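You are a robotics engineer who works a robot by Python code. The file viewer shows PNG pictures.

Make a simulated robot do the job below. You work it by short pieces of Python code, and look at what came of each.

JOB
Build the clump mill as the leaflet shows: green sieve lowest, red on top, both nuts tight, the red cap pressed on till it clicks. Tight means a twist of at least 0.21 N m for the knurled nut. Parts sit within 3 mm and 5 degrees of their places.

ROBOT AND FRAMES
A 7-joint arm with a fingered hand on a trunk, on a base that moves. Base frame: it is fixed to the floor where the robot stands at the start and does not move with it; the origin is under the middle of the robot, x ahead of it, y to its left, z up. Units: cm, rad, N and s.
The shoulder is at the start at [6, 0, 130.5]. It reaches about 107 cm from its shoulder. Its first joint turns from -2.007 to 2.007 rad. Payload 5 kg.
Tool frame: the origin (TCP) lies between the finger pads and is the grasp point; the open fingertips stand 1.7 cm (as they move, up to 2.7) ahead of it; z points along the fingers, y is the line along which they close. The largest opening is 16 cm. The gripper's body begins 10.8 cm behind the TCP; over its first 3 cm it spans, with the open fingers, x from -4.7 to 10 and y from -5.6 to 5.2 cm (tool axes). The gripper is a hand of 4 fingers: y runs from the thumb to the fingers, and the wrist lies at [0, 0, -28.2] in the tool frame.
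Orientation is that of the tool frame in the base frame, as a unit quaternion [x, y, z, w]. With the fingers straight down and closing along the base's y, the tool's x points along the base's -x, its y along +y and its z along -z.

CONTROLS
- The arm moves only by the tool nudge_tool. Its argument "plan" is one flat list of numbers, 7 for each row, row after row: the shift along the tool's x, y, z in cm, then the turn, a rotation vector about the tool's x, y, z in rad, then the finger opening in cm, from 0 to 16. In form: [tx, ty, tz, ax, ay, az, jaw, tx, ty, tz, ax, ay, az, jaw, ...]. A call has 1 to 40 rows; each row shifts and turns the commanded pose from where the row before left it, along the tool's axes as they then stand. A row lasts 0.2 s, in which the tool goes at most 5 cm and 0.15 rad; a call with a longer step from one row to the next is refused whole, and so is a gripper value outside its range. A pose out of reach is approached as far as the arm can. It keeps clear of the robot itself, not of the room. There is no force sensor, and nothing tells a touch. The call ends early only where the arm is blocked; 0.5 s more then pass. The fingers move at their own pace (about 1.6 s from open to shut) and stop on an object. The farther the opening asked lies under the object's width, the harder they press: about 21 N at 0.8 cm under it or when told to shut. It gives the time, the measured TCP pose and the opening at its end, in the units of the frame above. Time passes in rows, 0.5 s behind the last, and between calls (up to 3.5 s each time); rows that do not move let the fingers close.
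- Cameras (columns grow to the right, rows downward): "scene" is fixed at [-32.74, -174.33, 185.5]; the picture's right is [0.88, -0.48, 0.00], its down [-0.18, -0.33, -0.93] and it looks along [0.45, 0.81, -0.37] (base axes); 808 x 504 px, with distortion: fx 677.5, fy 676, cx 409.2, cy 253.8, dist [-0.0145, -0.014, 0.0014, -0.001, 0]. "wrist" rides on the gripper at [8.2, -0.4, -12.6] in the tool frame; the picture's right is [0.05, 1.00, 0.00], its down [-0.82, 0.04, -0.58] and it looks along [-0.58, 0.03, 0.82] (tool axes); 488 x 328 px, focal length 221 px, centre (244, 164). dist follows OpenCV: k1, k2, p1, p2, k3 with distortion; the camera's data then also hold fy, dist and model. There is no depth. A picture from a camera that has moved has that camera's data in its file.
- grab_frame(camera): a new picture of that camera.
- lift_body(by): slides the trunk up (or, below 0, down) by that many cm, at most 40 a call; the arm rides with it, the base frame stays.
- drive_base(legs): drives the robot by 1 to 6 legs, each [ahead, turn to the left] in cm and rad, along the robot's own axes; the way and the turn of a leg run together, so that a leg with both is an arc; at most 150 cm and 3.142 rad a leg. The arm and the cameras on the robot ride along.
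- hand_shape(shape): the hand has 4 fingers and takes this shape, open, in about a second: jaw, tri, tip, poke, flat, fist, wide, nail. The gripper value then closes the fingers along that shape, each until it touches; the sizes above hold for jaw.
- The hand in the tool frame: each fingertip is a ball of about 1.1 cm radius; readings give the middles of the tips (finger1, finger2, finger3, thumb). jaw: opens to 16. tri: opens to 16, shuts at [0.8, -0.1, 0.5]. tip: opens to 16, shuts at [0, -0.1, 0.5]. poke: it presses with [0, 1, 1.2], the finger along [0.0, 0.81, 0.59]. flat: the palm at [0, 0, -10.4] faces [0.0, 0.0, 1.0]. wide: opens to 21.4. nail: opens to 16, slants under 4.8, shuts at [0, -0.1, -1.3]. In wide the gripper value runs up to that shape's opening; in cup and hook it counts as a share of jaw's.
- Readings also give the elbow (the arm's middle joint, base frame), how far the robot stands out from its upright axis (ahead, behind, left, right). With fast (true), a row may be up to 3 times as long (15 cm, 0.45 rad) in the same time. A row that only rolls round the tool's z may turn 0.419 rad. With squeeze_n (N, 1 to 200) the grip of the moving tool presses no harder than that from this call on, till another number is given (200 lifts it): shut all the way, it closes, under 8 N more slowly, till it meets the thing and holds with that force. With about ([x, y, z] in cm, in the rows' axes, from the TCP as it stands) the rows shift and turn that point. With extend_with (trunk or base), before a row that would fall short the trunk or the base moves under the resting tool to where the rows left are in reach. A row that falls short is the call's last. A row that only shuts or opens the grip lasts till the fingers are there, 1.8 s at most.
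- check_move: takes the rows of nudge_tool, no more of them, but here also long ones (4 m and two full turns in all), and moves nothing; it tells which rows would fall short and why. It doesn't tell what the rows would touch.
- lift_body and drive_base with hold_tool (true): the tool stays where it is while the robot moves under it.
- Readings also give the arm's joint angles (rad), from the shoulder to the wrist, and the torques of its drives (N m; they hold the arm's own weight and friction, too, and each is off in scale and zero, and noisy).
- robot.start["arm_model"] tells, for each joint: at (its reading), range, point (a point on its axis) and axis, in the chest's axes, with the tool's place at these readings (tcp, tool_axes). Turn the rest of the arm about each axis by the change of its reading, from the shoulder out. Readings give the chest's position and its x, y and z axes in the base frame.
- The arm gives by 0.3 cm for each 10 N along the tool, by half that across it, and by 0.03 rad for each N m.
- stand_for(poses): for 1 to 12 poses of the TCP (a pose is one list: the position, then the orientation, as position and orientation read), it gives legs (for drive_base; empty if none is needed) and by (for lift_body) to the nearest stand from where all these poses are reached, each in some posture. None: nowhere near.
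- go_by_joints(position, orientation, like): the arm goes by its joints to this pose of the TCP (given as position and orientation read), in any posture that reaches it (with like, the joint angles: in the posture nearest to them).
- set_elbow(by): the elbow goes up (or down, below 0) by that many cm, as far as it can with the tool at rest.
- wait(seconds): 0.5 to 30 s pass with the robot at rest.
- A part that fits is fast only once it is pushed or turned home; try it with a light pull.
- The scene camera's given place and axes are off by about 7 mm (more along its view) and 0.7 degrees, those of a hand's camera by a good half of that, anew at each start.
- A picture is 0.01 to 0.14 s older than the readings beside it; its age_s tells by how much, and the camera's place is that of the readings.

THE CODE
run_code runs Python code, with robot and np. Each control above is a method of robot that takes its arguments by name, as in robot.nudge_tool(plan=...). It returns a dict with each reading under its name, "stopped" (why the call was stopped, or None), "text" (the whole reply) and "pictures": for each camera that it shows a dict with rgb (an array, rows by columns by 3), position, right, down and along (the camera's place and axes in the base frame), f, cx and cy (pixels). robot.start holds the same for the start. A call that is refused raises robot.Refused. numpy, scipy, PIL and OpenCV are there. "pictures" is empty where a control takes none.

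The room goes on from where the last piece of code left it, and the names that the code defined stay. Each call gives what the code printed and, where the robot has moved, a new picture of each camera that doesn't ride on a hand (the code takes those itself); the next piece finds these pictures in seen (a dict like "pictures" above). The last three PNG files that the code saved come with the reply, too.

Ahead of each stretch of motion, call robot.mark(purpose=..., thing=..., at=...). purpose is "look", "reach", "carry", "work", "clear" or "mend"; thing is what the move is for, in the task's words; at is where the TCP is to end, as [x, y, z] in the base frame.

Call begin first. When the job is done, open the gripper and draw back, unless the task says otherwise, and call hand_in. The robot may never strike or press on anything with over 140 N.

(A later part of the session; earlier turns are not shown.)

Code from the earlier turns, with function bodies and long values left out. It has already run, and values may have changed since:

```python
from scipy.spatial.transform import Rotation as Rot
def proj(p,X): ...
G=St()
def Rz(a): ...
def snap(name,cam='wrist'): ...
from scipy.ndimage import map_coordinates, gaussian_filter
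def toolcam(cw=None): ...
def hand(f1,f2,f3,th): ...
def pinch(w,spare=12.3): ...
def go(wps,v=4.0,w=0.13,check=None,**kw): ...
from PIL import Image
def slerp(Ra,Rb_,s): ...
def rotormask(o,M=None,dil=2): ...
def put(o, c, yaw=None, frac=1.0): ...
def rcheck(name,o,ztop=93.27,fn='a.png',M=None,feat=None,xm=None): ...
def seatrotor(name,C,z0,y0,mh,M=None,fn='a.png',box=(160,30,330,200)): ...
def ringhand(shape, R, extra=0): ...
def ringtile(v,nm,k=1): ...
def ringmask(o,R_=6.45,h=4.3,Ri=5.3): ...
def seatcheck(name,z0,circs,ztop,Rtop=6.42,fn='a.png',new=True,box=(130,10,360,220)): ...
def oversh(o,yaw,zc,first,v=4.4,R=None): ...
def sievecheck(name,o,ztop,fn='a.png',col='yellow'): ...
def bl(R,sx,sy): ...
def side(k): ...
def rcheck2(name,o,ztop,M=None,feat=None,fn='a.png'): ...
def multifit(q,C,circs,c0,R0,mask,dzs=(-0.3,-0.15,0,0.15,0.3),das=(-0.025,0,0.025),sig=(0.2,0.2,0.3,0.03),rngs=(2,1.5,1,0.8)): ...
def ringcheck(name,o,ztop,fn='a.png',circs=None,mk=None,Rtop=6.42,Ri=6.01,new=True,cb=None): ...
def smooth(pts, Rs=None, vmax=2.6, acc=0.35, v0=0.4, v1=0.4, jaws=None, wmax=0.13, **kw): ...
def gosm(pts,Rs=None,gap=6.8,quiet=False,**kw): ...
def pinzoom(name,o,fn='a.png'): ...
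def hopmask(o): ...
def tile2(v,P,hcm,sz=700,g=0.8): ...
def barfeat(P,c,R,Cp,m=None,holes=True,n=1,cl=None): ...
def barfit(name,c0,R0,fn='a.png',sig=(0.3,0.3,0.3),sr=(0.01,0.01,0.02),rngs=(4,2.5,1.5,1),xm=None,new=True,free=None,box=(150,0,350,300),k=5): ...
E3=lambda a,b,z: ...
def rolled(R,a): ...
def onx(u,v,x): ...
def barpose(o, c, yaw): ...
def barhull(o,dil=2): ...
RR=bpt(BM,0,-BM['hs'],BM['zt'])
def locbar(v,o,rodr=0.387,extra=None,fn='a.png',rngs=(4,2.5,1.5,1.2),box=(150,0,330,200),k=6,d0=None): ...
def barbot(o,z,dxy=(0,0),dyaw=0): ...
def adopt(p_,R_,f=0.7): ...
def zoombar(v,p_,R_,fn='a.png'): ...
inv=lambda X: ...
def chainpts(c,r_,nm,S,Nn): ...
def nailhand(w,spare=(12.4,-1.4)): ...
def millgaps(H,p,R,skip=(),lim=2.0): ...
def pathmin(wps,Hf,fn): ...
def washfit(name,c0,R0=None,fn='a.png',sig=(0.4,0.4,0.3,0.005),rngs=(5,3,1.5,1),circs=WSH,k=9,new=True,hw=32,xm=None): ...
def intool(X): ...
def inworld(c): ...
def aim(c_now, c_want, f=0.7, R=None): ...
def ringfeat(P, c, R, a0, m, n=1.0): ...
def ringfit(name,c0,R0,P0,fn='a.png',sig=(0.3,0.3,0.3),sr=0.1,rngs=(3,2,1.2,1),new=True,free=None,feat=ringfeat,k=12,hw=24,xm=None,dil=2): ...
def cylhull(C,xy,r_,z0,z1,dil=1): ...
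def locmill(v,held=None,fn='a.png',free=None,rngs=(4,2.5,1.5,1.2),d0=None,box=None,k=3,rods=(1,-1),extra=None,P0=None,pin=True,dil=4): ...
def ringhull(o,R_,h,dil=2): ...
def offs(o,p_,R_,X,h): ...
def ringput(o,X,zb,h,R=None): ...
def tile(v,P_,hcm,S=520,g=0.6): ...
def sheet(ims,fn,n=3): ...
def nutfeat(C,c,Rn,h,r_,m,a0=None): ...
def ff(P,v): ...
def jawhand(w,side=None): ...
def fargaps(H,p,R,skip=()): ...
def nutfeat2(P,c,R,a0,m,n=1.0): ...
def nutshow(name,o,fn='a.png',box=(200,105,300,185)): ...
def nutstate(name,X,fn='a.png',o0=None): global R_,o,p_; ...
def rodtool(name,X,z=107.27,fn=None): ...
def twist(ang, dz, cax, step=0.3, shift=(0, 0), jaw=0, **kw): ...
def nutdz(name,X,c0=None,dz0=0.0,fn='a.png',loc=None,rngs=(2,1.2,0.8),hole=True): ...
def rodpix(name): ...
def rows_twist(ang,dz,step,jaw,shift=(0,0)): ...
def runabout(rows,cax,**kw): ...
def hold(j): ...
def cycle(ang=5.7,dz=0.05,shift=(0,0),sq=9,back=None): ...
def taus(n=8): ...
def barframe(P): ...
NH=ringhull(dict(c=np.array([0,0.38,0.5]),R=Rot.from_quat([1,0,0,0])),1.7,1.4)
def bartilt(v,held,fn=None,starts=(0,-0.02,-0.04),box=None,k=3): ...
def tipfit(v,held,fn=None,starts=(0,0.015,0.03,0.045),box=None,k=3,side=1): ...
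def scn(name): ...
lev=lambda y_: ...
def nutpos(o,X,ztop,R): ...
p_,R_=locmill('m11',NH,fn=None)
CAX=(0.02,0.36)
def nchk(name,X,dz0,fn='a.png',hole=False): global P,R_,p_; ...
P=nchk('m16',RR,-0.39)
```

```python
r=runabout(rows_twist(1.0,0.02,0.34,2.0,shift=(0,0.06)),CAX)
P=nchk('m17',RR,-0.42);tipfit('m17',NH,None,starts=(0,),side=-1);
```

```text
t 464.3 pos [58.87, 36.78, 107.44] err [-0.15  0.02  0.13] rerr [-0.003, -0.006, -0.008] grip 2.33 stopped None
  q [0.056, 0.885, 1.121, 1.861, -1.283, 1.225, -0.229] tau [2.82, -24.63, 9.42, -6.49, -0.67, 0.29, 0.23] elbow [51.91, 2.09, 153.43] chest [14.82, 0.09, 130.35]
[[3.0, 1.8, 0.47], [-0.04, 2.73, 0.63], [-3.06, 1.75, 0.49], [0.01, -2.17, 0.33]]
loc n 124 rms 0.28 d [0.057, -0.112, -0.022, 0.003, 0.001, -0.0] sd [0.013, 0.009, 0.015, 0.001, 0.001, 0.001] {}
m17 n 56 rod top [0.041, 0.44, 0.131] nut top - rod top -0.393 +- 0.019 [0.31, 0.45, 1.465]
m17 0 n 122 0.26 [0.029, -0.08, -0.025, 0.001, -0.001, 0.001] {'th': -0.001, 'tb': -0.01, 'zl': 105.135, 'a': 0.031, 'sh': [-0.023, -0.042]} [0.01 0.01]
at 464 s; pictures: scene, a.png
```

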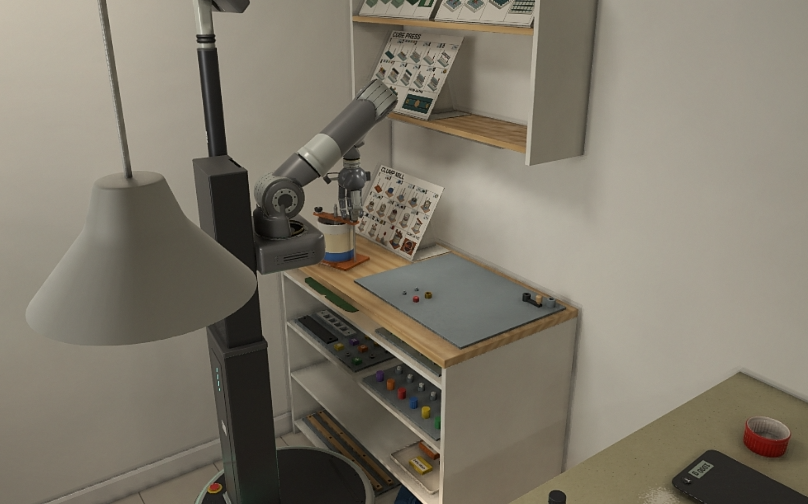

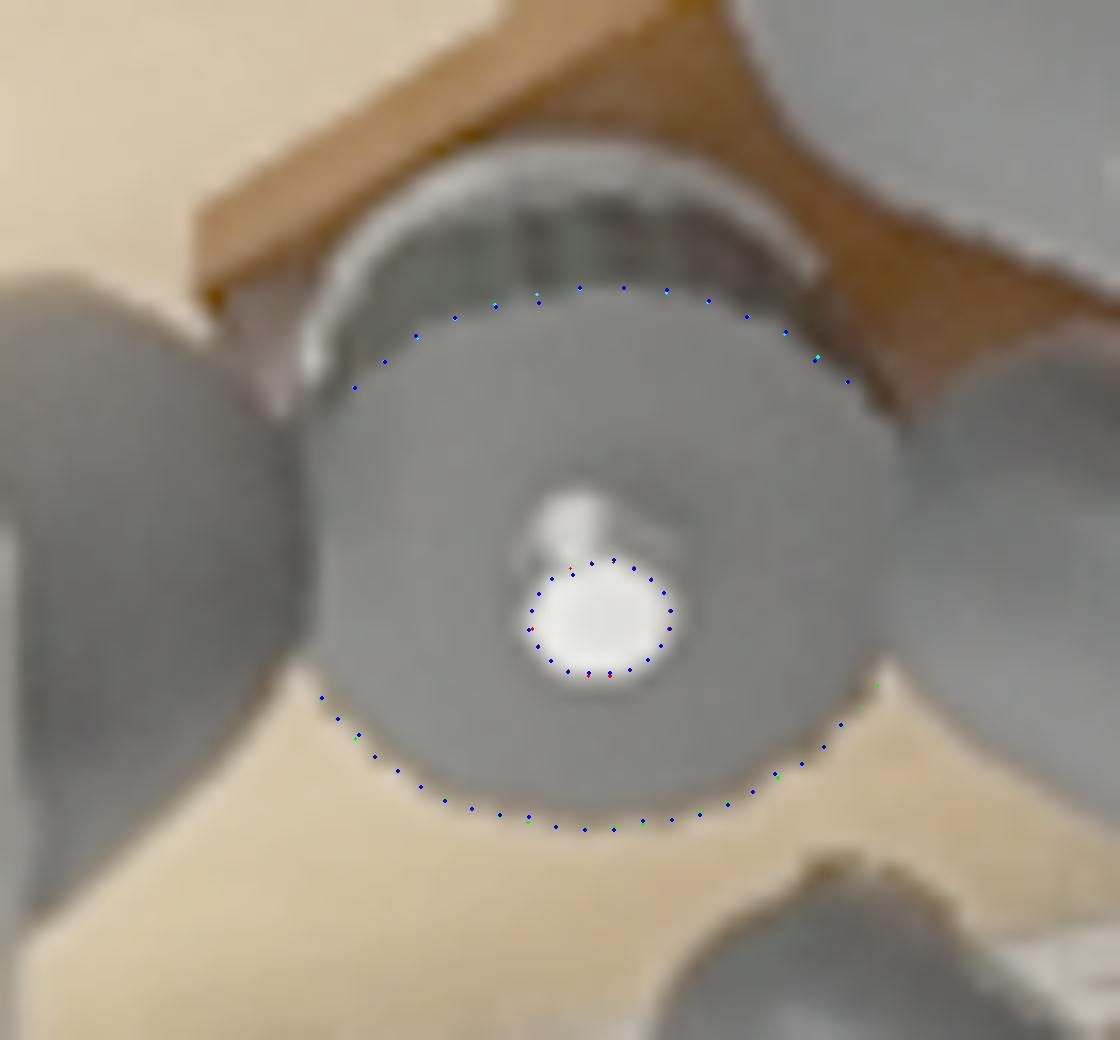

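```python
r=runabout(rows_twist(0.8,0.01,0.27,2.0,shift=(0,0.04)),CAX)
P=nchk('m18',RR,-0.42);tipfit('m18',NH,None,starts=(0,),side=-1);
```

```text
t 465.6 pos [58.88, 36.86, 107.54] err [ 0.09 -0.08  0.24] rerr [0.004, -0.009, -0.003] grip 2.29 stopped None
  q [0.023, 0.836, 1.063, 1.864, -1.208, 1.169, 0.555] tau [-0.52, -22.61, 9.67, -6.44, 0.17, 0.15, 0.15] elbow [50.88, 3.2, 154.7] chest [14.89, -0.01, 130.29]
[[3.02, 1.94, 0.49], [-0.06, 2.61, 0.62], [-3.03, 1.87, 0.48], [0.01, -2.17, 0.33]]
loc n 80 rms 0.27 d [-0.05, -0.065, 0.025, -0.002, 0.004, 0.004] sd [0.014, 0.017, 0.024, 0.002, 0.002, 0.002] {}
m18 n 54 rod top [0.186, 0.361, 0.188] nut top - rod top -0.407 +- 0.02 [0.319, 0.45, 1.479]
m18 0 n 79 0.25 [-0.107, -0.073, 0.03, -0.001, 0.002, -0.0] {'th': 0.0, 'tb': 0.019, 'zl': 105.233, 'a': -0.084, 'sh': [-0.096, -0.028]} [0.01 0.02]
at 466 s; pictures: scene, a.png
```

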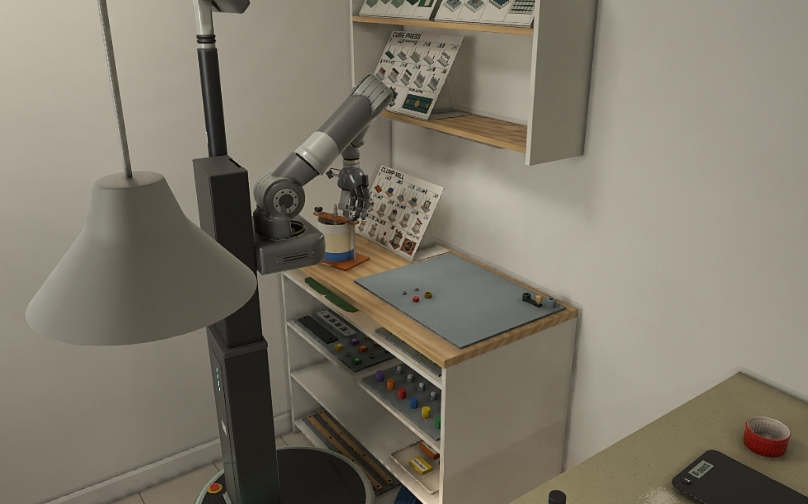

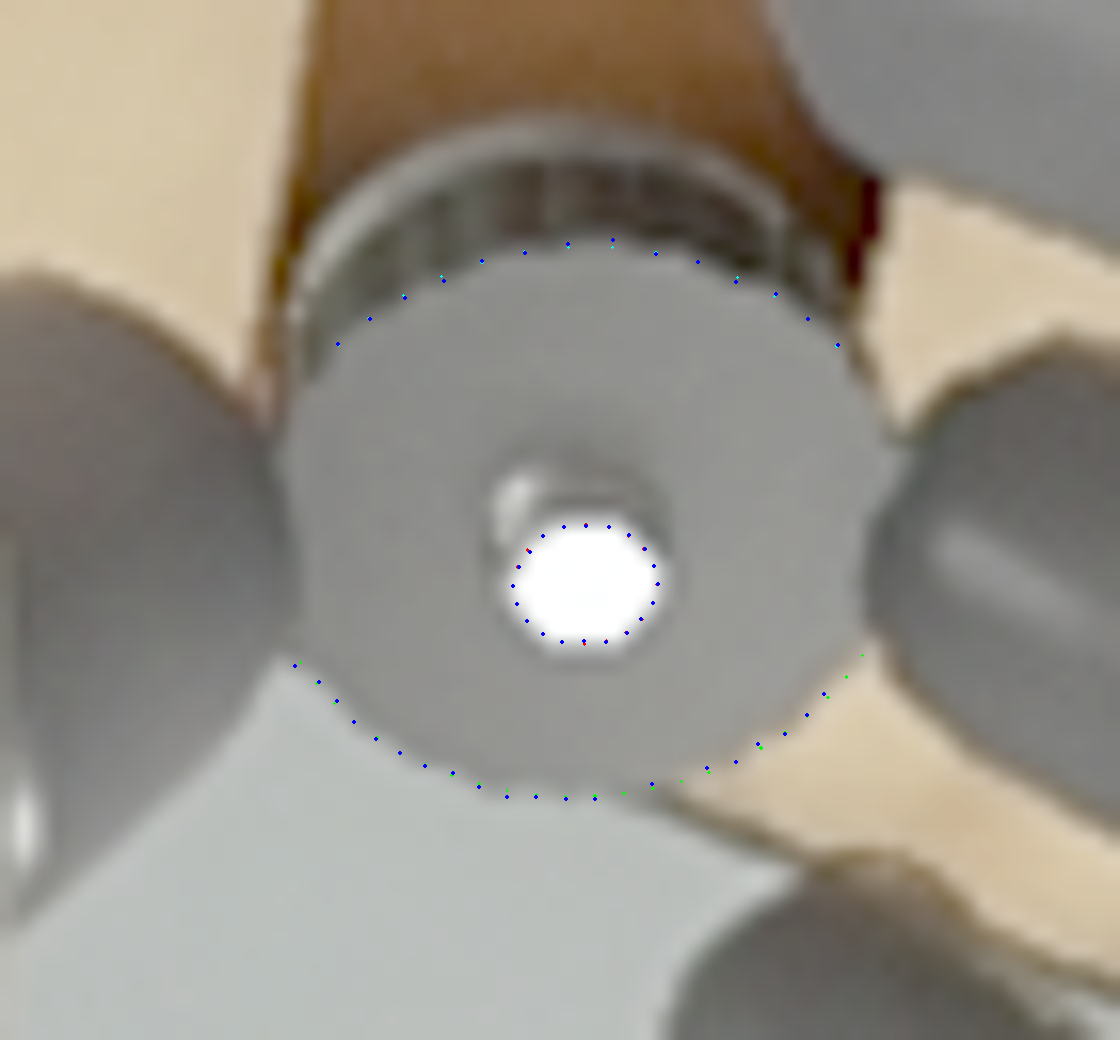

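```python
r=runabout(rows_twist(1.1,0.02,0.28,2.0,shift=(0.06,0)),CAX)
P=nchk('m19',RR,-0.43);tipfit('m19',NH,None,starts=(0,),side=-1);
```

```text
t 467.0 pos [58.84, 37.31, 107.44] err [ 0.11 -0.06  0.16] rerr [0.001, -0.006, -0.009] grip 2.19 stopped None
  q [-0.063, 0.766, 0.941, 1.854, -1.075, 1.093, 1.616] tau [-0.15, -22.94, 9.3, -5.67, 0.68, 0.93, 0.25] elbow [49.0, 5.07, 156.93] chest [14.84, 0.09, 130.4]
[[3.02, 1.94, 0.49], [-0.04, 2.72, 0.77], [-3.03, 1.87, 0.48], [-0.05, -2.3, 0.37]]
loc n 153 rms 0.25 d [-0.134, 0.19, -0.049, -0.004, 0.005, 0.001] sd [0.008, 0.011, 0.013, 0.001, 0.001, 0.001] {}
m19 n 56 rod top [0.031, 0.371, 0.141] nut top - rod top -0.425 +- 0.02 [0.31, 0.45, 1.471]
m19 0 n 144 0.25 [-0.18, 0.141, -0.093, -0.001, 0.003, -0.001] {'th': -0.004, 'tb': -0.012, 'zl': 105.247, 'a': -0.035, 'sh': [-0.036, -0.04]} [0.01 0.01]
at 467 s; pictures: scene, a.png
```

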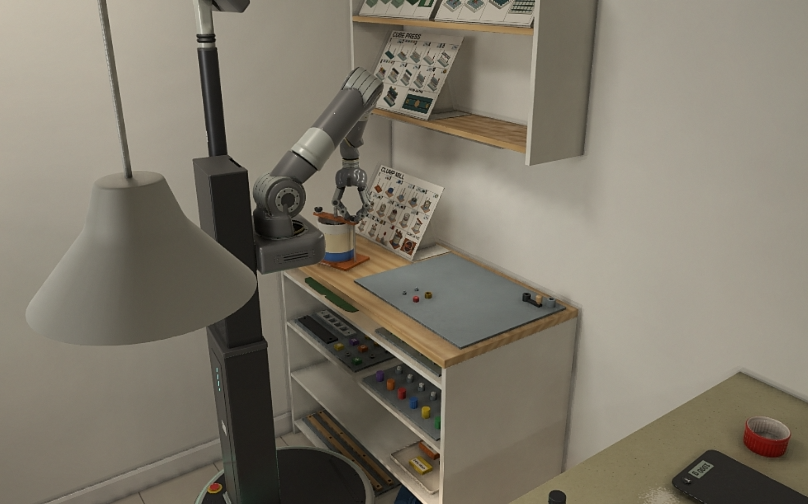

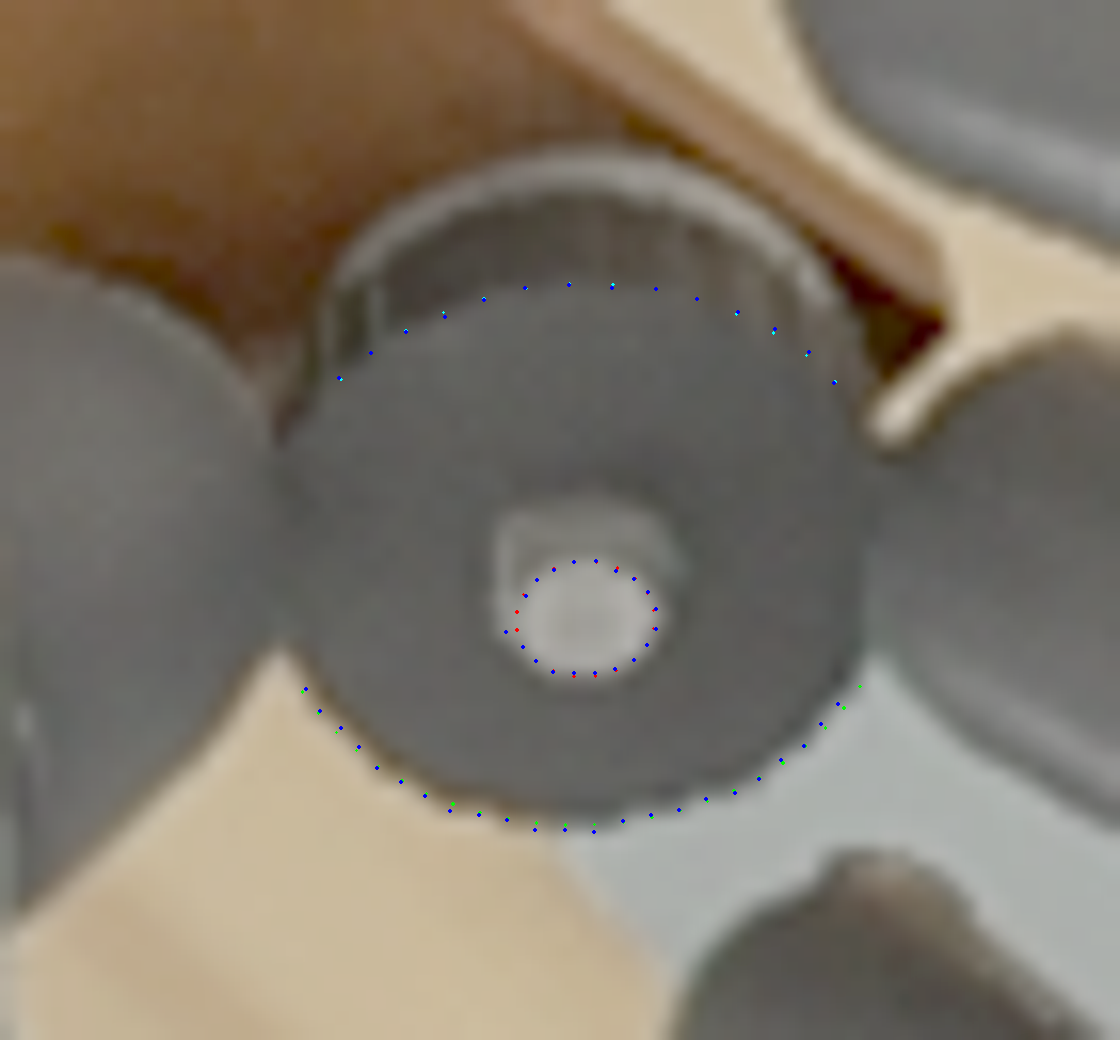

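```python
r=runabout(rows_twist(1.2,0.02,0.3,2.0),CAX)
P=nchk('m20',RR,-0.45);tipfit('m20',NH,None,starts=(0,),side=-1);
```

```text
t 468.5 pos [58.99, 37.35, 107.37] err [-0.09 -0.21  0.11] rerr [0.002, -0.006, -0.01] grip 2.2 stopped None
  q [-0.173, 0.689, 0.775, 1.841, -0.897, 1.014, 2.726] tau [-0.76, -23.85, 7.95, -7.46, 0.19, 0.09, 0.12] elbow [46.59, 7.47, 158.68] chest [14.81, 0.06, 130.36]
[[2.9, 1.82, 0.6], [-0.02, 2.67, 0.7], [-2.99, 1.8, 0.41], [-0.05, -2.3, 0.37]]
loc n 136 rms 0.23 d [-0.048, -0.007, -0.122, -0.0, 0.003, 0.003] sd [0.011, 0.011, 0.012, 0.001, 0.001, 0.001] {}
m20 n 45 rod top [0.147, 0.37, 0.061] nut top - rod top -0.445 +- 0.025 [0.305, 0.45, 1.485]
m20 0 n 122 0.21 [-0.068, -0.021, -0.111, 0.0, 0.002, 0.001] {'th': 0.001, 'tb': -0.012, 'zl': 105.217, 'a': -0.036, 'sh': [0.0, 0.0]} [0.   0.02]
at 468 s; pictures: scene, a.png
```

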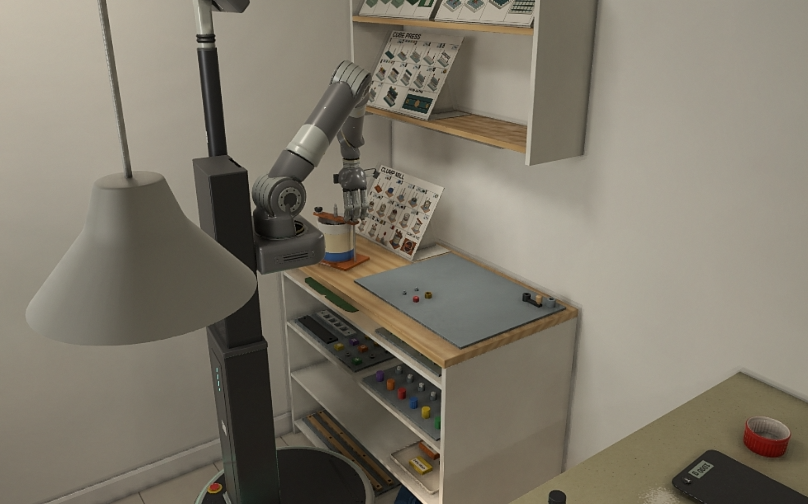

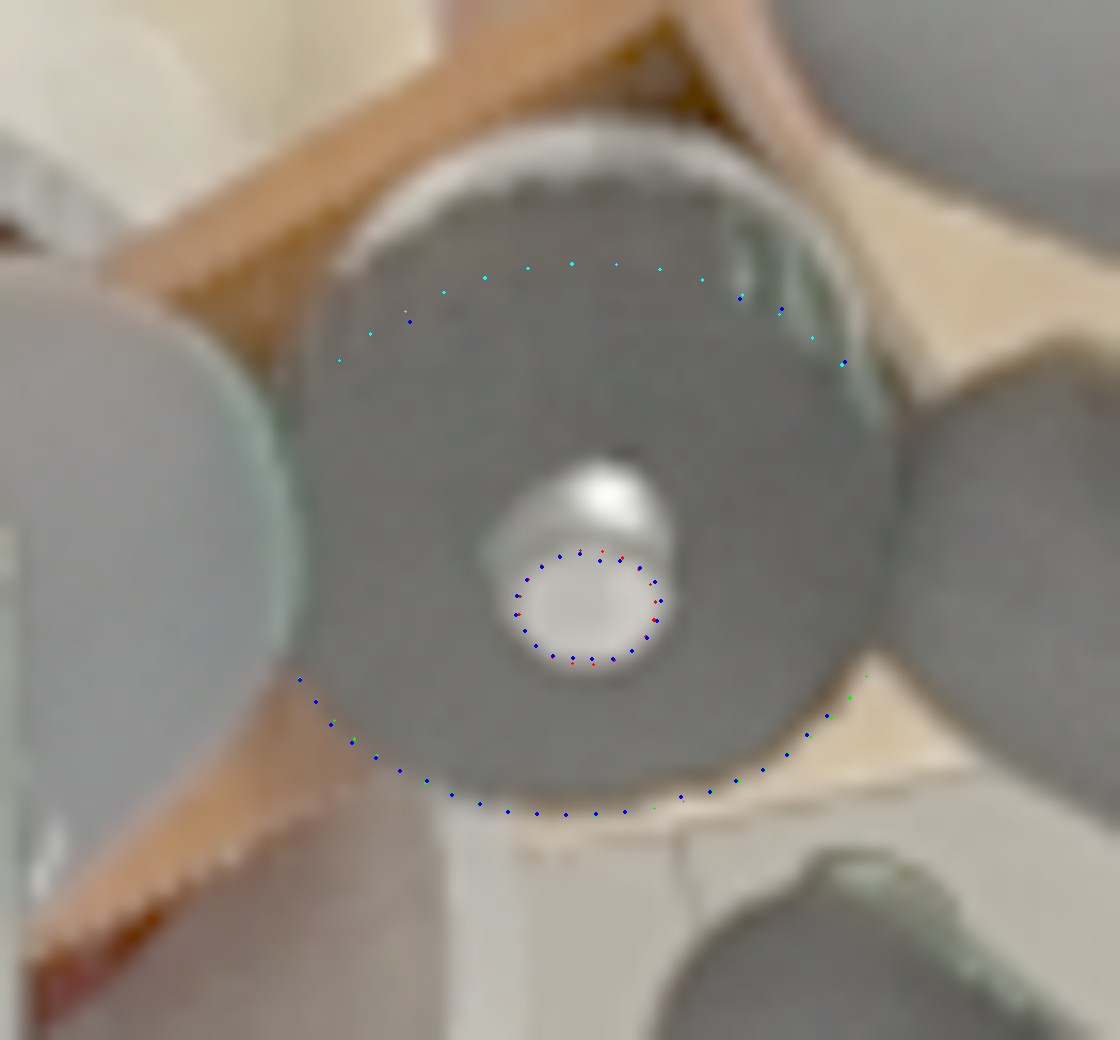

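```python
r=runabout(hold(4.5)+rows_twist(-5.75,-0.07,0.41,4.5,shift=(0.05,0))+hold(2.0)*2+rows_twist(1.1,0.0,0.37,2.0),CAX,squeeze_n=14)
P=nchk('m21',RR,-0.47);tipfit('m21',NH,None,starts=(0,),side=-1);
```

```text
t 475.4 pos [59.4, 36.98, 107.49] err [-0.05 -0.16  0.16] rerr [0.001, -0.004, -0.007] grip 2.21 stopped None
  q [0.087, 0.969, 1.199, 1.841, -1.4, 1.312, -1.766] tau [1.35, -24.05, 11.32, -5.73, 0.02, 0.59, 0.22] elbow [53.69, 0.9, 151.12] chest [14.84, 0.08, 130.35]
[[2.96, 1.69, 0.54], [-0.03, 2.67, 0.67], [-2.99, 1.68, 0.45], [-0.03, -2.24, 0.27]]
loc n 94 rms 0.1 d [0.065, 0.125, 0.028, 0.003, -0.001, 0.001] sd [0.018, 0.023, 0.02, 0.001, 0.001, 0.002] {}
m21 n 46 rod top [0.163, 0.403, 0.079] nut top - rod top -0.439 +- 0.021 [0.298, 0.45, 1.468]
m21 0 n 90 0.13 [0.074, 0.147, 0.043, 0.002, -0.001, 0.001] {'th': 0.003, 'tb': 0.01, 'zl': 105.261, 'a': 0.0, 'sh': [0.0, 0.0]} [0.01 0.03]
at 475 s; pictures: scene, a.png
```

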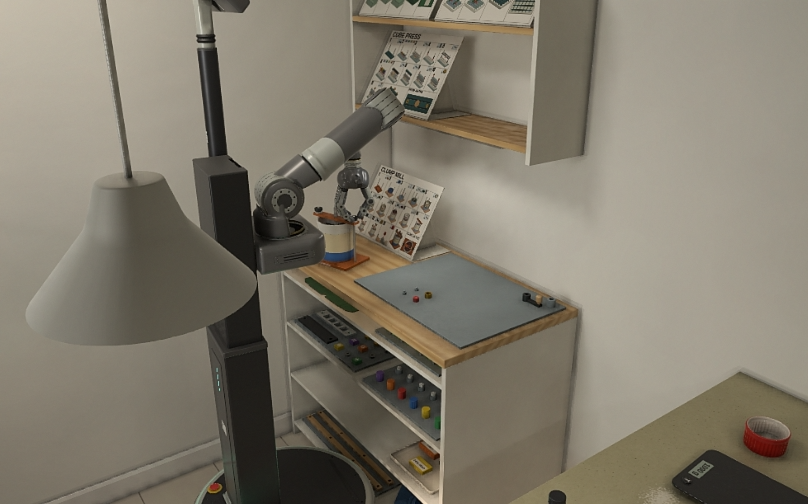

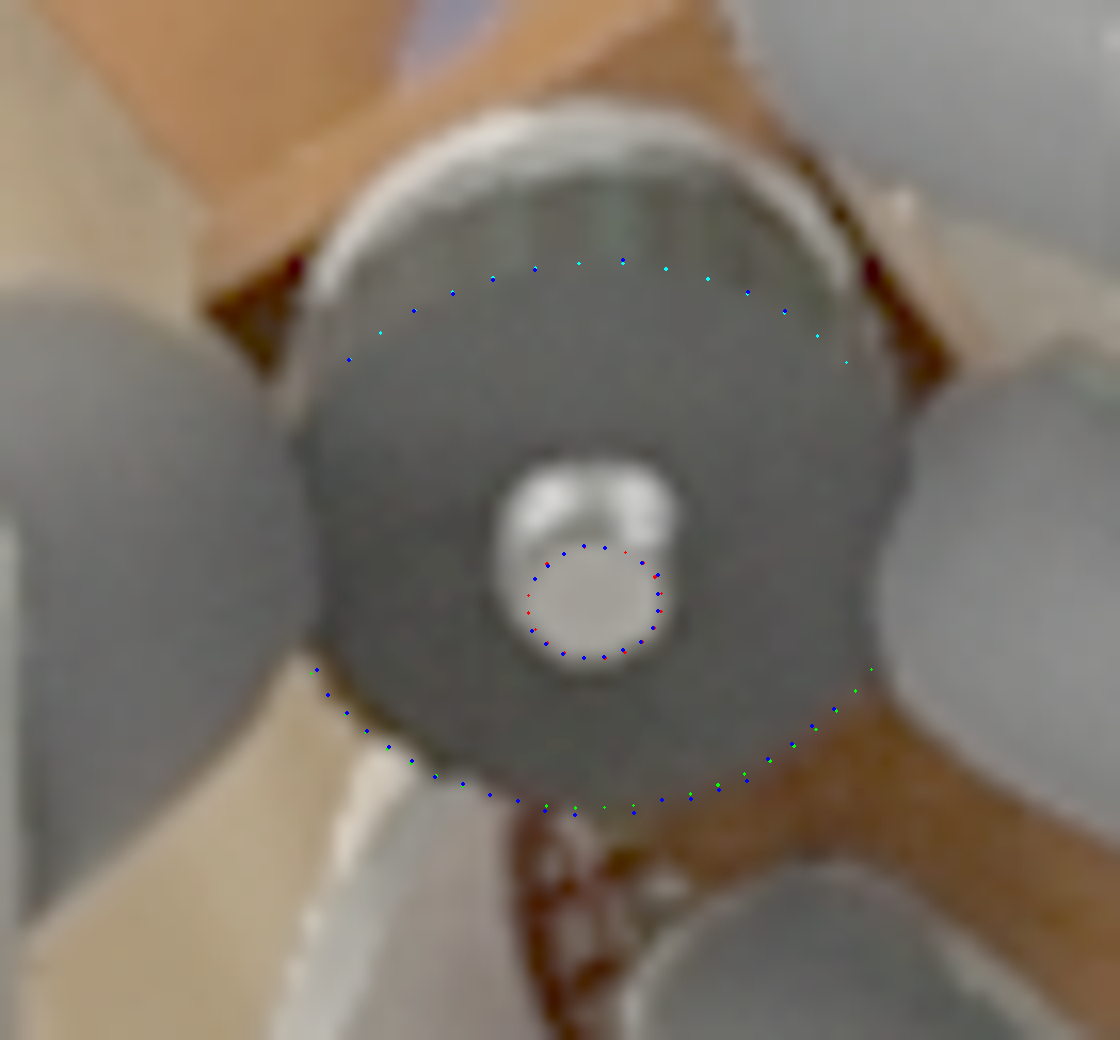

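```python
import io,contextlib
def quiet(f,*a,**k):
    with contextlib.redirect_stdout(io.StringIO()): return f(*a,**k)
NUTP={}
def knurl(name,X,dz0,P=None):
    q=G.pics[name];T=toolcam();pp,RR_=quiet(locmill,name,NH,fn=None);R=RR_.inv()
    if name not in NUTP:
        best=None
        for dx in(-0.12,0,0.12):
            for dy in(-0.12,0,0.12):
                c=np.array([0.05+dx,0.38+dy,R.apply(np.array([*X[:2],107.27])-pp)[2]])
                try: Q=quiet(nutdz,name,X,tuple(proj(T,c[None])[0]),dz0=dz0,loc=(pp,RR_),hole=False,fn=None)
                except Exception: continue
                if best is None or Q['_n']/(Q['_rms']+.3)>best['_n']/(best['_rms']+.3): best=Q
        NUTP[name]=best
    Q=NUTP[name];cn=Q['c']+R.apply([0,0,Q['dz']]);a=np.linspace(np.pi-1.05,np.pi+1.05,170)
    U=lambda a:cn+1.465*np.stack([np.cos(a),np.sin(a),0*a],1)
    uv=proj(T,U(a));t=proj(T,U(a+.01))-uv;t/=np.linalg.norm(t,axis=1)[:,None];n=np.stack([t[:,1],-t[:,0]],1);n*=np.sign(np.sum(n*(uv-proj(T,cn[None])),1))[:,None]
    s_=np.linspace(-3,3,49);pts=uv[:,None]+n[:,None]*s_[None,:,None];L=np.stack([map_coordinates(q['rgb'][...,i].astype(float),[pts[...,1],pts[...,0]],order=3) for i in range(3)],-1)
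    i0=gaussian_filter(L[:,:6].mean(1),(6,0));i1=gaussian_filter(L[:,-6:].mean(1),(3,0));d=i1-i0;w=np.linalg.norm(d,axis=1)
    f=np.sum((L[:,12:37]-i0[:,None])*d[:,None],2)/(w[:,None]**2+1e-6);e=-f.mean(1)*3;e-=gaussian_filter(e,12);e*=np.clip(w/60,0,1)
    return a,e,np.asarray(Image.fromarray(np.clip(L,0,255).astype(np.uint8).transpose(1,0,2)).resize((1190,98)))
ims=[];KN={}
for v,dz in[('m12',0),('m15',-.35),('m16',-.39),('m17',-.4),('m18',-.41),('m19',-.43),('m20',-.45),('m21',-.45)]:
    a,e,im=knurl(v,RR,dz);KN[v]=e;ims.append(im);Ns=np.arange(12,60);F=np.array([np.sum(e*np.exp(-1j*N*(a-np.pi))) for N in Ns])/len(a)*2
    i=np.abs(F).argmax();print(v,'N',Ns[i],round(abs(F[i]),3),{int(N):(round(abs(F[N-12]),2),round(float(np.angle(F[N-12])),2)) for N in(24,30,32,36)})
Image.fromarray((255*(np.concatenate(ims)/255.)**0.6).astype(np.uint8)).save('a.png')
```

```text
m12 N 23 0.208 {24: (np.float64(0.19), -2.89), 30: (np.float64(0.16), 1.01), 32: (np.float64(0.15), 1.37), 36: (np.float64(0.02), -1.1)}
m15 N 24 0.193 {24: (np.float64(0.19), -0.55), 30: (np.float64(0.1), 0.97), 32: (np.float64(0.02), 0.18), 36: (np.float64(0.01), 0.85)}
m16 N 24 0.242 {24: (np.float64(0.24), 0.31), 30: (np.float64(0.12), 0.04), 32: (np.float64(0.09), 1.21), 36: (np.float64(0.06), -2.12)}
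m17 N 24 0.247 {24: (np.float64(0.25), 1.3), 30: (np.float64(0.04), 2.4), 32: (np.float64(0.08), 1.77), 36: (np.float64(0.06), -1.4)}
m18 N 13 0.279 {24: (np.float64(0.16), 0.51), 30: (np.float64(0.11), 0.51), 32: (np.float64(0.1), 1.68), 36: (np.float64(0.08), -2.21)}
m19 N 24 0.175 {24: (np.float64(0.17), 2.77), 30: (np.float64(0.04), 0.54), 32: (np.float64(0.05), -0.67), 36: (np.float64(0.03), 0.3)}
m20 N 24 0.205 {24: (np.float64(0.2), -0.88), 30: (np.float64(0.03), 2.38), 32: (np.float64(0.04), 2.64), 36: (np.float64(0.01), -2.47)}
m21 N 25 0.13 {24: (np.float64(0.12), 1.6), 30: (np.float64(0.1), -2.19), 32: (np.float64(0.06), 2.59), 36: (np.float64(0.08), -2.91)}
at 475 s; pictures: a.png
```

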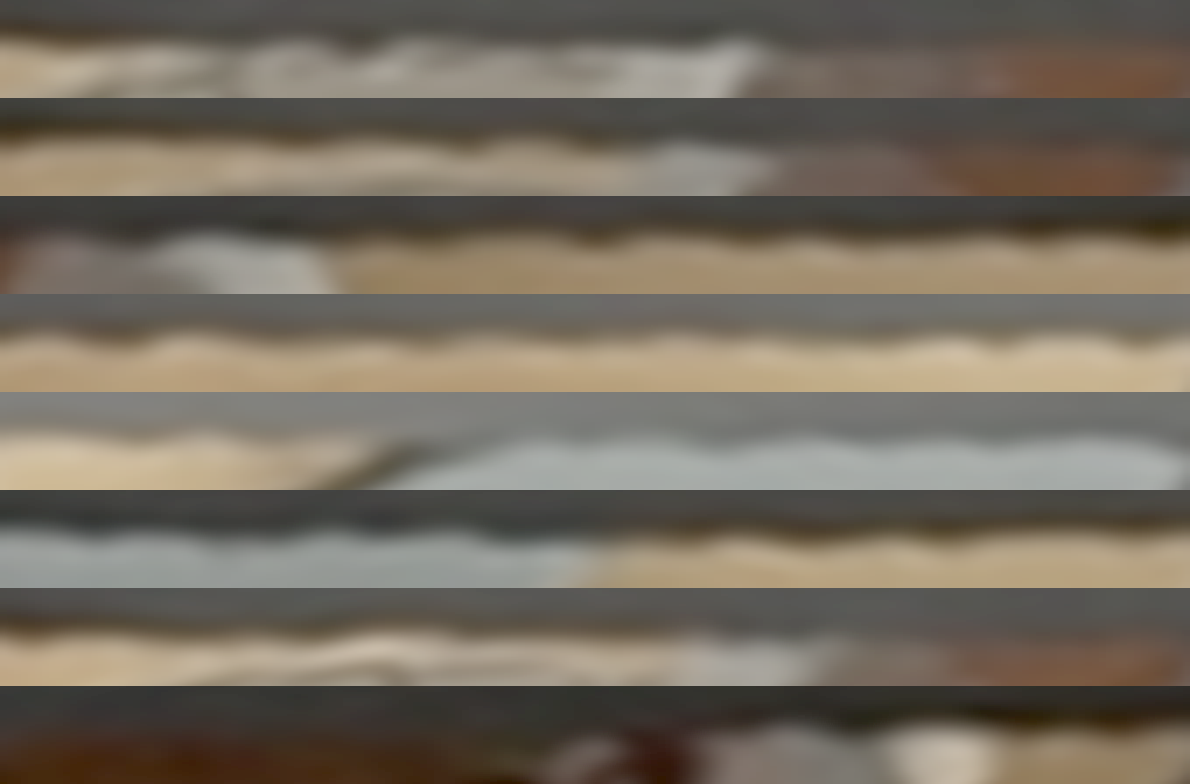

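```python
def kphase(name,X,dz):
    a,e,im=knurl(name,X,dz);F=np.sum(e*np.exp(-1j*24*(a-np.pi)))/len(a)*2;print('knurl amp',round(abs(F),2),'phase',round(float(np.angle(F)),2),'dz',round(NUTP[name]['dz'],3),'rod',NUTP[name]['c'].round(2).tolist());return im
def look(name,X,dz):
    q=snap(name);print(q['tips']);im=kphase(name,X,dz);global p_,R_;p_,R_=locmill(name,NH,fn=None)
    Image.fromarray((255*(q['rgb']/255.)**0.55).astype(np.uint8)).crop((215,120,285,185)).resize((1120,1040),Image.BICUBIC).save('a.png')
r=runabout(rows_twist(1.5,0.0,0.3,2.0,shift=(0.06,0)),CAX);look('m22',RR,-0.48)
```

```text
t 477.1 pos [59.02, 36.81, 107.47] err [-0.03  0.03  0.14] rerr [0.002, -0.002, -0.01] grip 2.16 stopped None
  q [0.065, 0.901, 1.134, 1.861, -1.302, 1.236, -0.271] tau [1.74, -23.47, 10.67, -5.97, -0.17, 0.45, 0.31] elbow [52.36, 1.91, 153.18] chest [14.83, 0.09, 130.3]
[[2.96, 1.69, 0.54], [-0.03, 2.67, 0.67], [-2.99, 1.68, 0.45], [-0.03, -2.24, 0.27]]
knurl amp 0.25 phase 0.2 dz -0.41 rod [0.12, 0.45, -0.0]
loc n 115 rms 0.27 d [-0.052, -0.14, -0.191, 0.002, 0.001, -0.002] sd [0.014, 0.009, 0.015, 0.001, 0.001, 0.001] {}
at 477 s; pictures: scene, a.png
```

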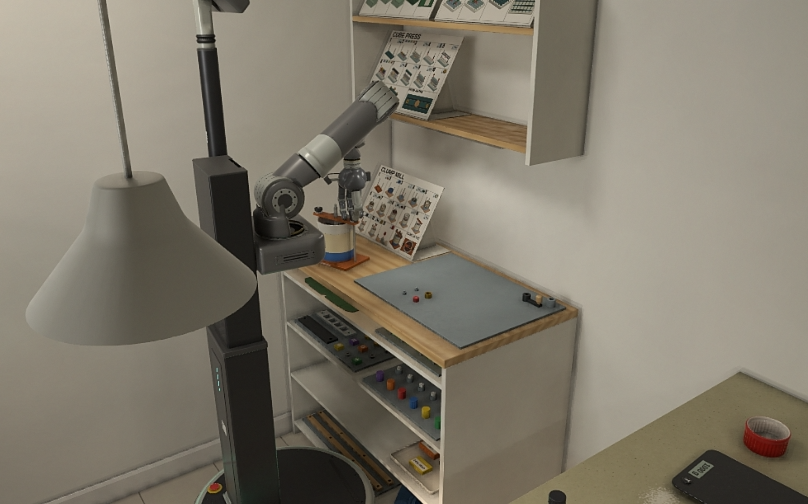

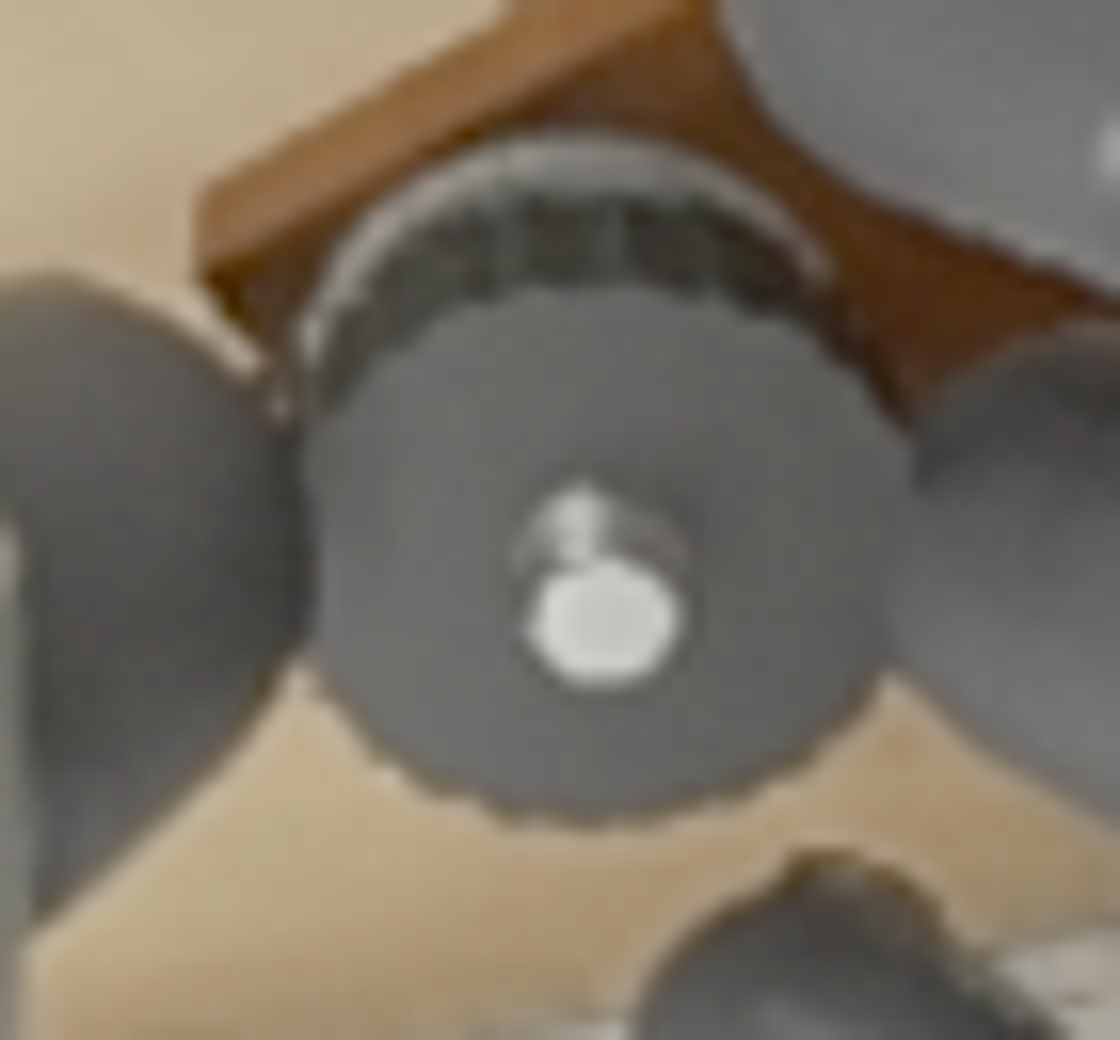

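```python
r=runabout(hold(0)+hold(0),CAX,squeeze_n=200);look('m23',RR,-0.42)
r=runabout(rows_twist(0.5,0.0,0.17,0),CAX);look('m24',RR,-0.42)
```

```text
t 478.0 pos [58.88, 36.67, 107.34] err [-0.17 -0.11  0.01] rerr [0.002, -0.004, -0.008] grip 1.81 stopped None
  q [0.068, 0.901, 1.136, 1.864, -1.304, 1.234, -0.274] tau [0.43, -24.27, 11.48, -7.43, -0.25, -0.52, 0.13] elbow [52.31, 1.69, 153.27] chest [14.81, 0.04, 130.3]
[[3.07, 0.84, 0.31], [0.0, 2.8, 0.87], [-2.95, 1.04, 0.3], [0.04, -1.92, 0.22]]
knurl amp 0.23 phase -0.06 dz -0.417 rod [0.11, 0.6, 0.0]
loc n 113 rms 0.31 d [0.057, -0.087, -0.154, 0.002, 0.002, -0.001] sd [0.016, 0.009, 0.015, 0.001, 0.001, 0.001] {}
t 479.1 pos [58.64, 36.58, 107.39] err [-0.24 -0.26  0.06] rerr [0.006, -0.002, 0.005] grip 1.79 stopped None
  q [0.047, 0.869, 1.1, 1.868, -1.255, 1.197, 0.209] tau [0.95, -24.72, 10.53, -6.74, -0.33, -0.54, 0.26] elbow [51.91, 2.67, 153.81] chest [14.79, 0.04, 130.34]
[[3.07, 0.84, 0.31], [0.0, 2.8, 0.87], [-2.97, 0.91, 0.26], [0.04, -1.92, 0.22]]
knurl amp 0.16 phase 0.64 dz -0.414 rod [0.11, 0.61, 0.04]
loc n 99 rms 0.26 d [-0.071, -0.06, -0.103, 0.0, 0.0, 0.002] sd [0.014, 0.012, 0.018, 0.001, 0.001, 0.001] {}
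at 479 s; pictures: scene, a.png
```

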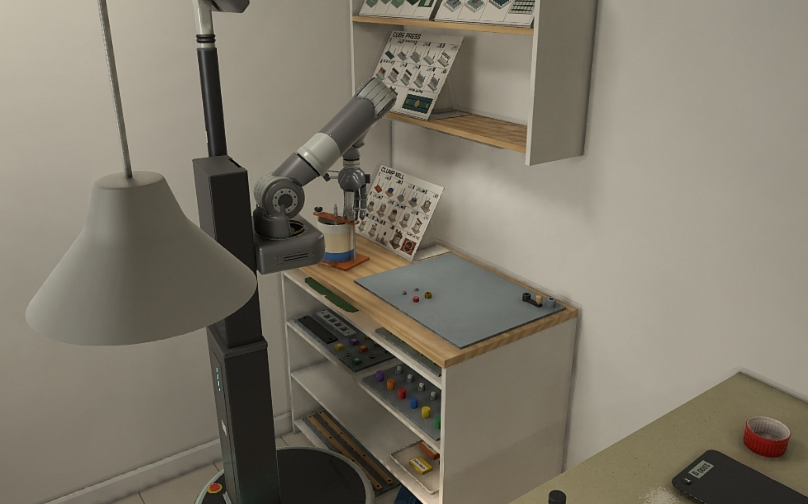

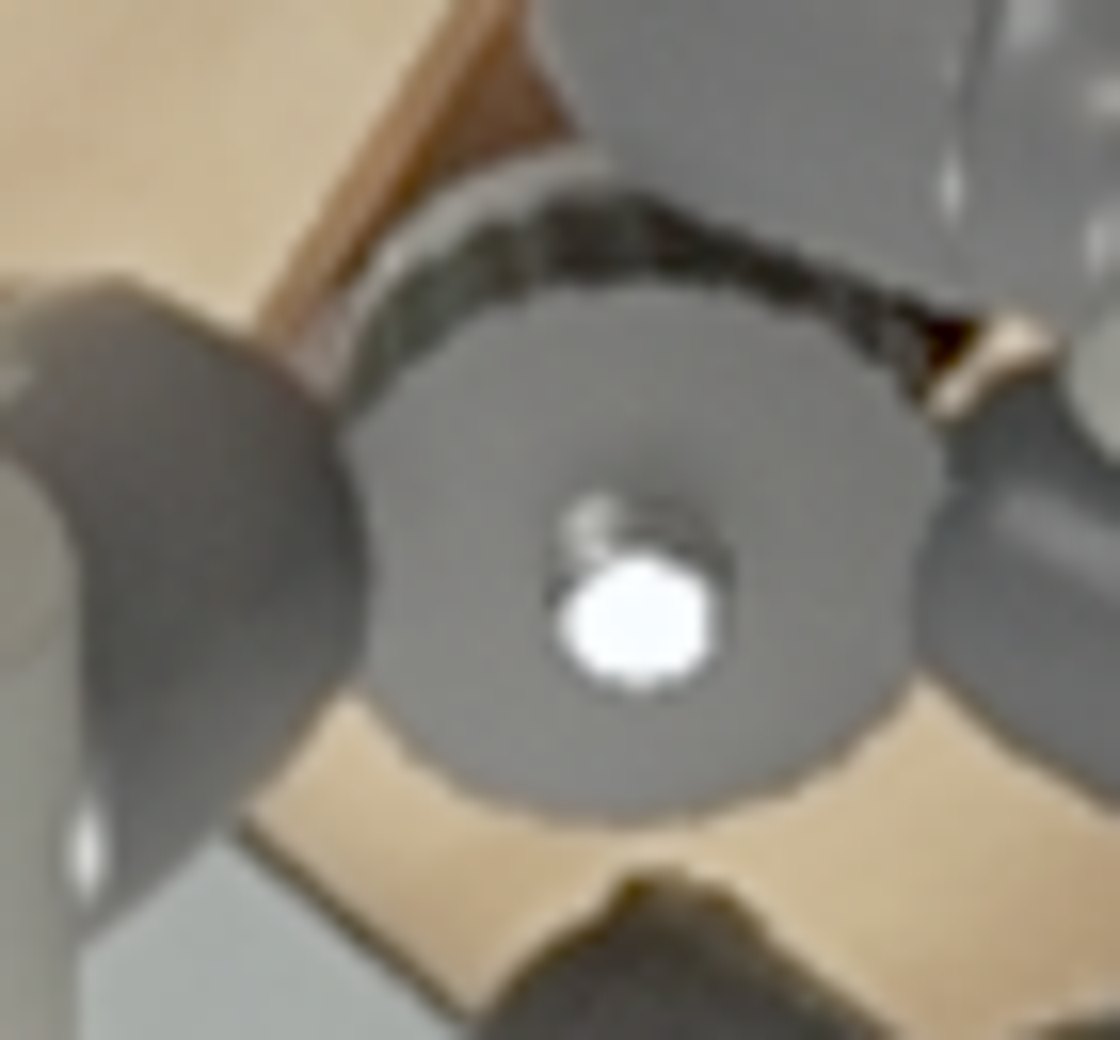

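```python
CAX=(0.08,0.6)
r=runabout([[0,0,0,0,0,0.02,0]]*5,CAX);print(r['joint_torques'] if 'joint_torques' in r else [ (k,r[k]) for k in r if 'torq' in k]);look('m25',RR,-0.42)
```

```text
t 480.4 pos [58.59, 36.63, 107.4] err [-0.24 -0.24  0.07] rerr [-0.001, -0.008, 0.001] grip 1.75 stopped None
  q [0.033, 0.859, 1.086, 1.866, -1.243, 1.192, 0.312] tau [0.61, -23.66, 10.23, -7.66, -0.3, -0.57, 0.33] elbow [51.57, 2.86, 154.45] chest [14.92, 0.11, 130.36]
[('joint torques', [0.61, -23.66, 10.23, -7.66, -0.3, -0.57, 0.33])]
[[3.07, 0.84, 0.31], [0.0, 2.8, 0.87], [-2.97, 0.91, 0.26], [0.04, -1.92, 0.22]]
knurl amp 0.3 phase 2.87 dz -0.423 rod [0.08, 0.6, 0.04]
loc n 88 rms 0.23 d [-0.127, -0.109, -0.01, -0.0, 0.001, 0.003] sd [0.014, 0.014, 0.022, 0.002, 0.002, 0.002] {}
at 480 s; pictures: scene, a.png
```

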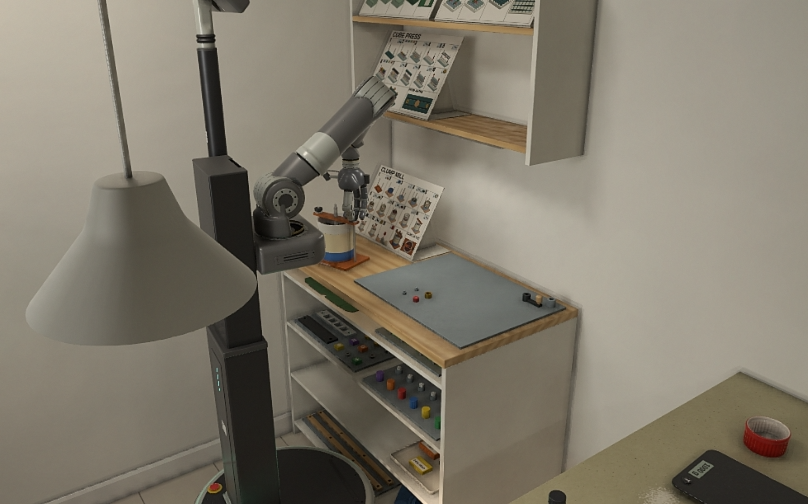

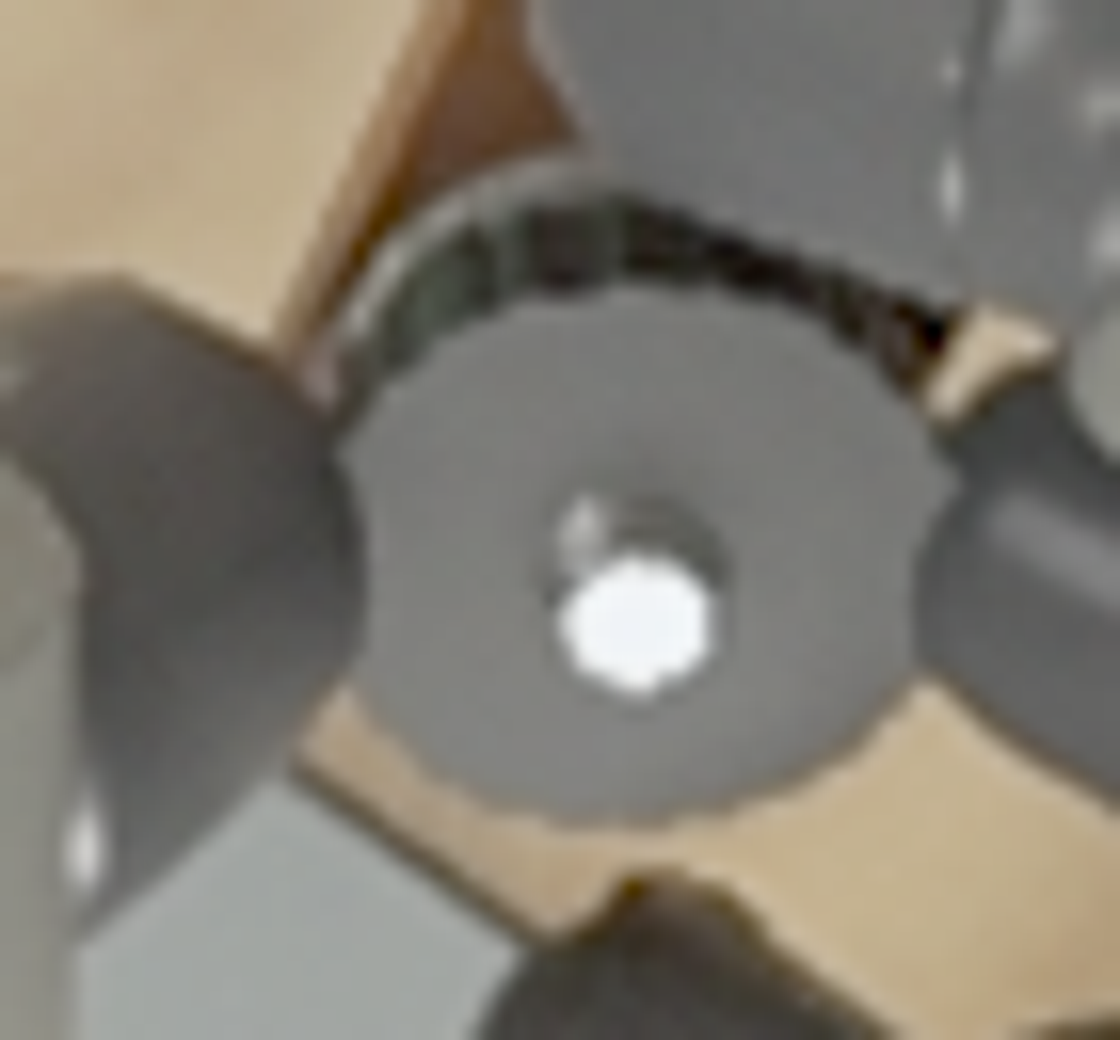

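```python
X=p_+R_.apply(NUTP['m25']['c']);print(X-RR,p_-G.p);adopt(p_,R_,0.6)
R1=G.R;p=np.array([*RR[:2],107.27])+(X-RR)*[.5,.5,0]-R1.apply([0.0,0,0.08])
Hs=hand(12.3,12.3,12.3,9.3);print(millgaps(Hs,p+[0,0,1.5],R1),millgaps(pinch(4.2),p,R1),millgaps(hand(10,2.4,10,2.6),p,Rz(-1.0)*R1,skip=('rodR',)))
robot.mark(purpose='work',thing='knurled nut',at=list(p.round(1)))
r=go([(G.p,R1,4.6),(p+[0,0,1.5],R1,5.5,0.8)],quiet=True)
r=robot.hand_shape(shape='tip');G.last=r;G.jaw=16
r=go([(p+[0,0,1.5],R1,4.2),(p,R1,4.2,0.5)])
NH=ringhull(dict(c=np.array([0,0.0,0.5]),R=Rot.from_quat([1,0,0,0])),1.8,1.4)
def nfit(name,X,dz0,y0=0.0,fn='a.png'):
    global p_,R_
    q=snap(name);T=toolcam();p_,R_=locmill(name,NH,fn=None);R=R_.inv();best=None
    for dx in(-0.15,0,0.15):
        for dy in(-0.15,0,0.15):
            c=R.apply(np.array([*X[:2],107.27])-p_)+[dx,dy,0]
            try: Q=quiet(nutdz,name,X,tuple(proj(T,c[None])[0]),dz0=dz0,loc=(p_,R_),hole=False,fn=None)
            except Exception: continue
            if best is None or Q['_n']/(Q['_rms']+.3)>best['_n']/(best['_rms']+.3): best=Q
    NUTP[name]=nutdz(name,X,tuple(proj(T,best['c'][None])[0]),dz0=best['dz'],loc=(p_,R_),hole=False,fn=fn);print(q['tips']);kphase(name,X,dz0)
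nfit('t1',RR,-0.42)
```

```text
[ 0.03  0.01 -0.  ] [-0.25 -0.23 -0.02]
{} {'stack': (1.6, 'f2'), 'rodR': (1.6, 'f2'), 'bar': (0.99, 'f2')} {'stack': (1.7, 'th'), 'bar': (0.52, 'f2')}
t 486.5 pos [58.99, 37.21, 107.38] err [0.08 0.08 0.03] rerr [-0.002, -0.004, -0.009] grip 4.14 stopped None
  q [0.024, 0.871, 1.089, 1.845, -1.255, 1.215, 0.312] tau [0.78, -24.53, 10.63, -6.58, 0.03, -0.15, 0.23] elbow [51.82, 2.92, 154.28] chest [14.76, 0.03, 130.45]
loc n 96 rms 0.25 d [-0.089, -0.055, 0.024, -0.002, 0.002, 0.003] sd [0.015, 0.014, 0.023, 0.002, 0.002, 0.002] {}
t1 n 56 rod top [0.01, -0.02, 0.148] nut top - rod top -0.387 +- 0.02 [0.317, 0.45, 1.478]
[[3.02, 12.48, -1.53], [-0.03, 3.04, 0.54], [-3.04, 12.55, -1.51], [0.0, -3.4, 0.41]]
knurl amp 0.16 phase 0.22 dz -0.387 rod [0.01, -0.02, 0.15]
at 487 s; pictures: scene, a.png
```

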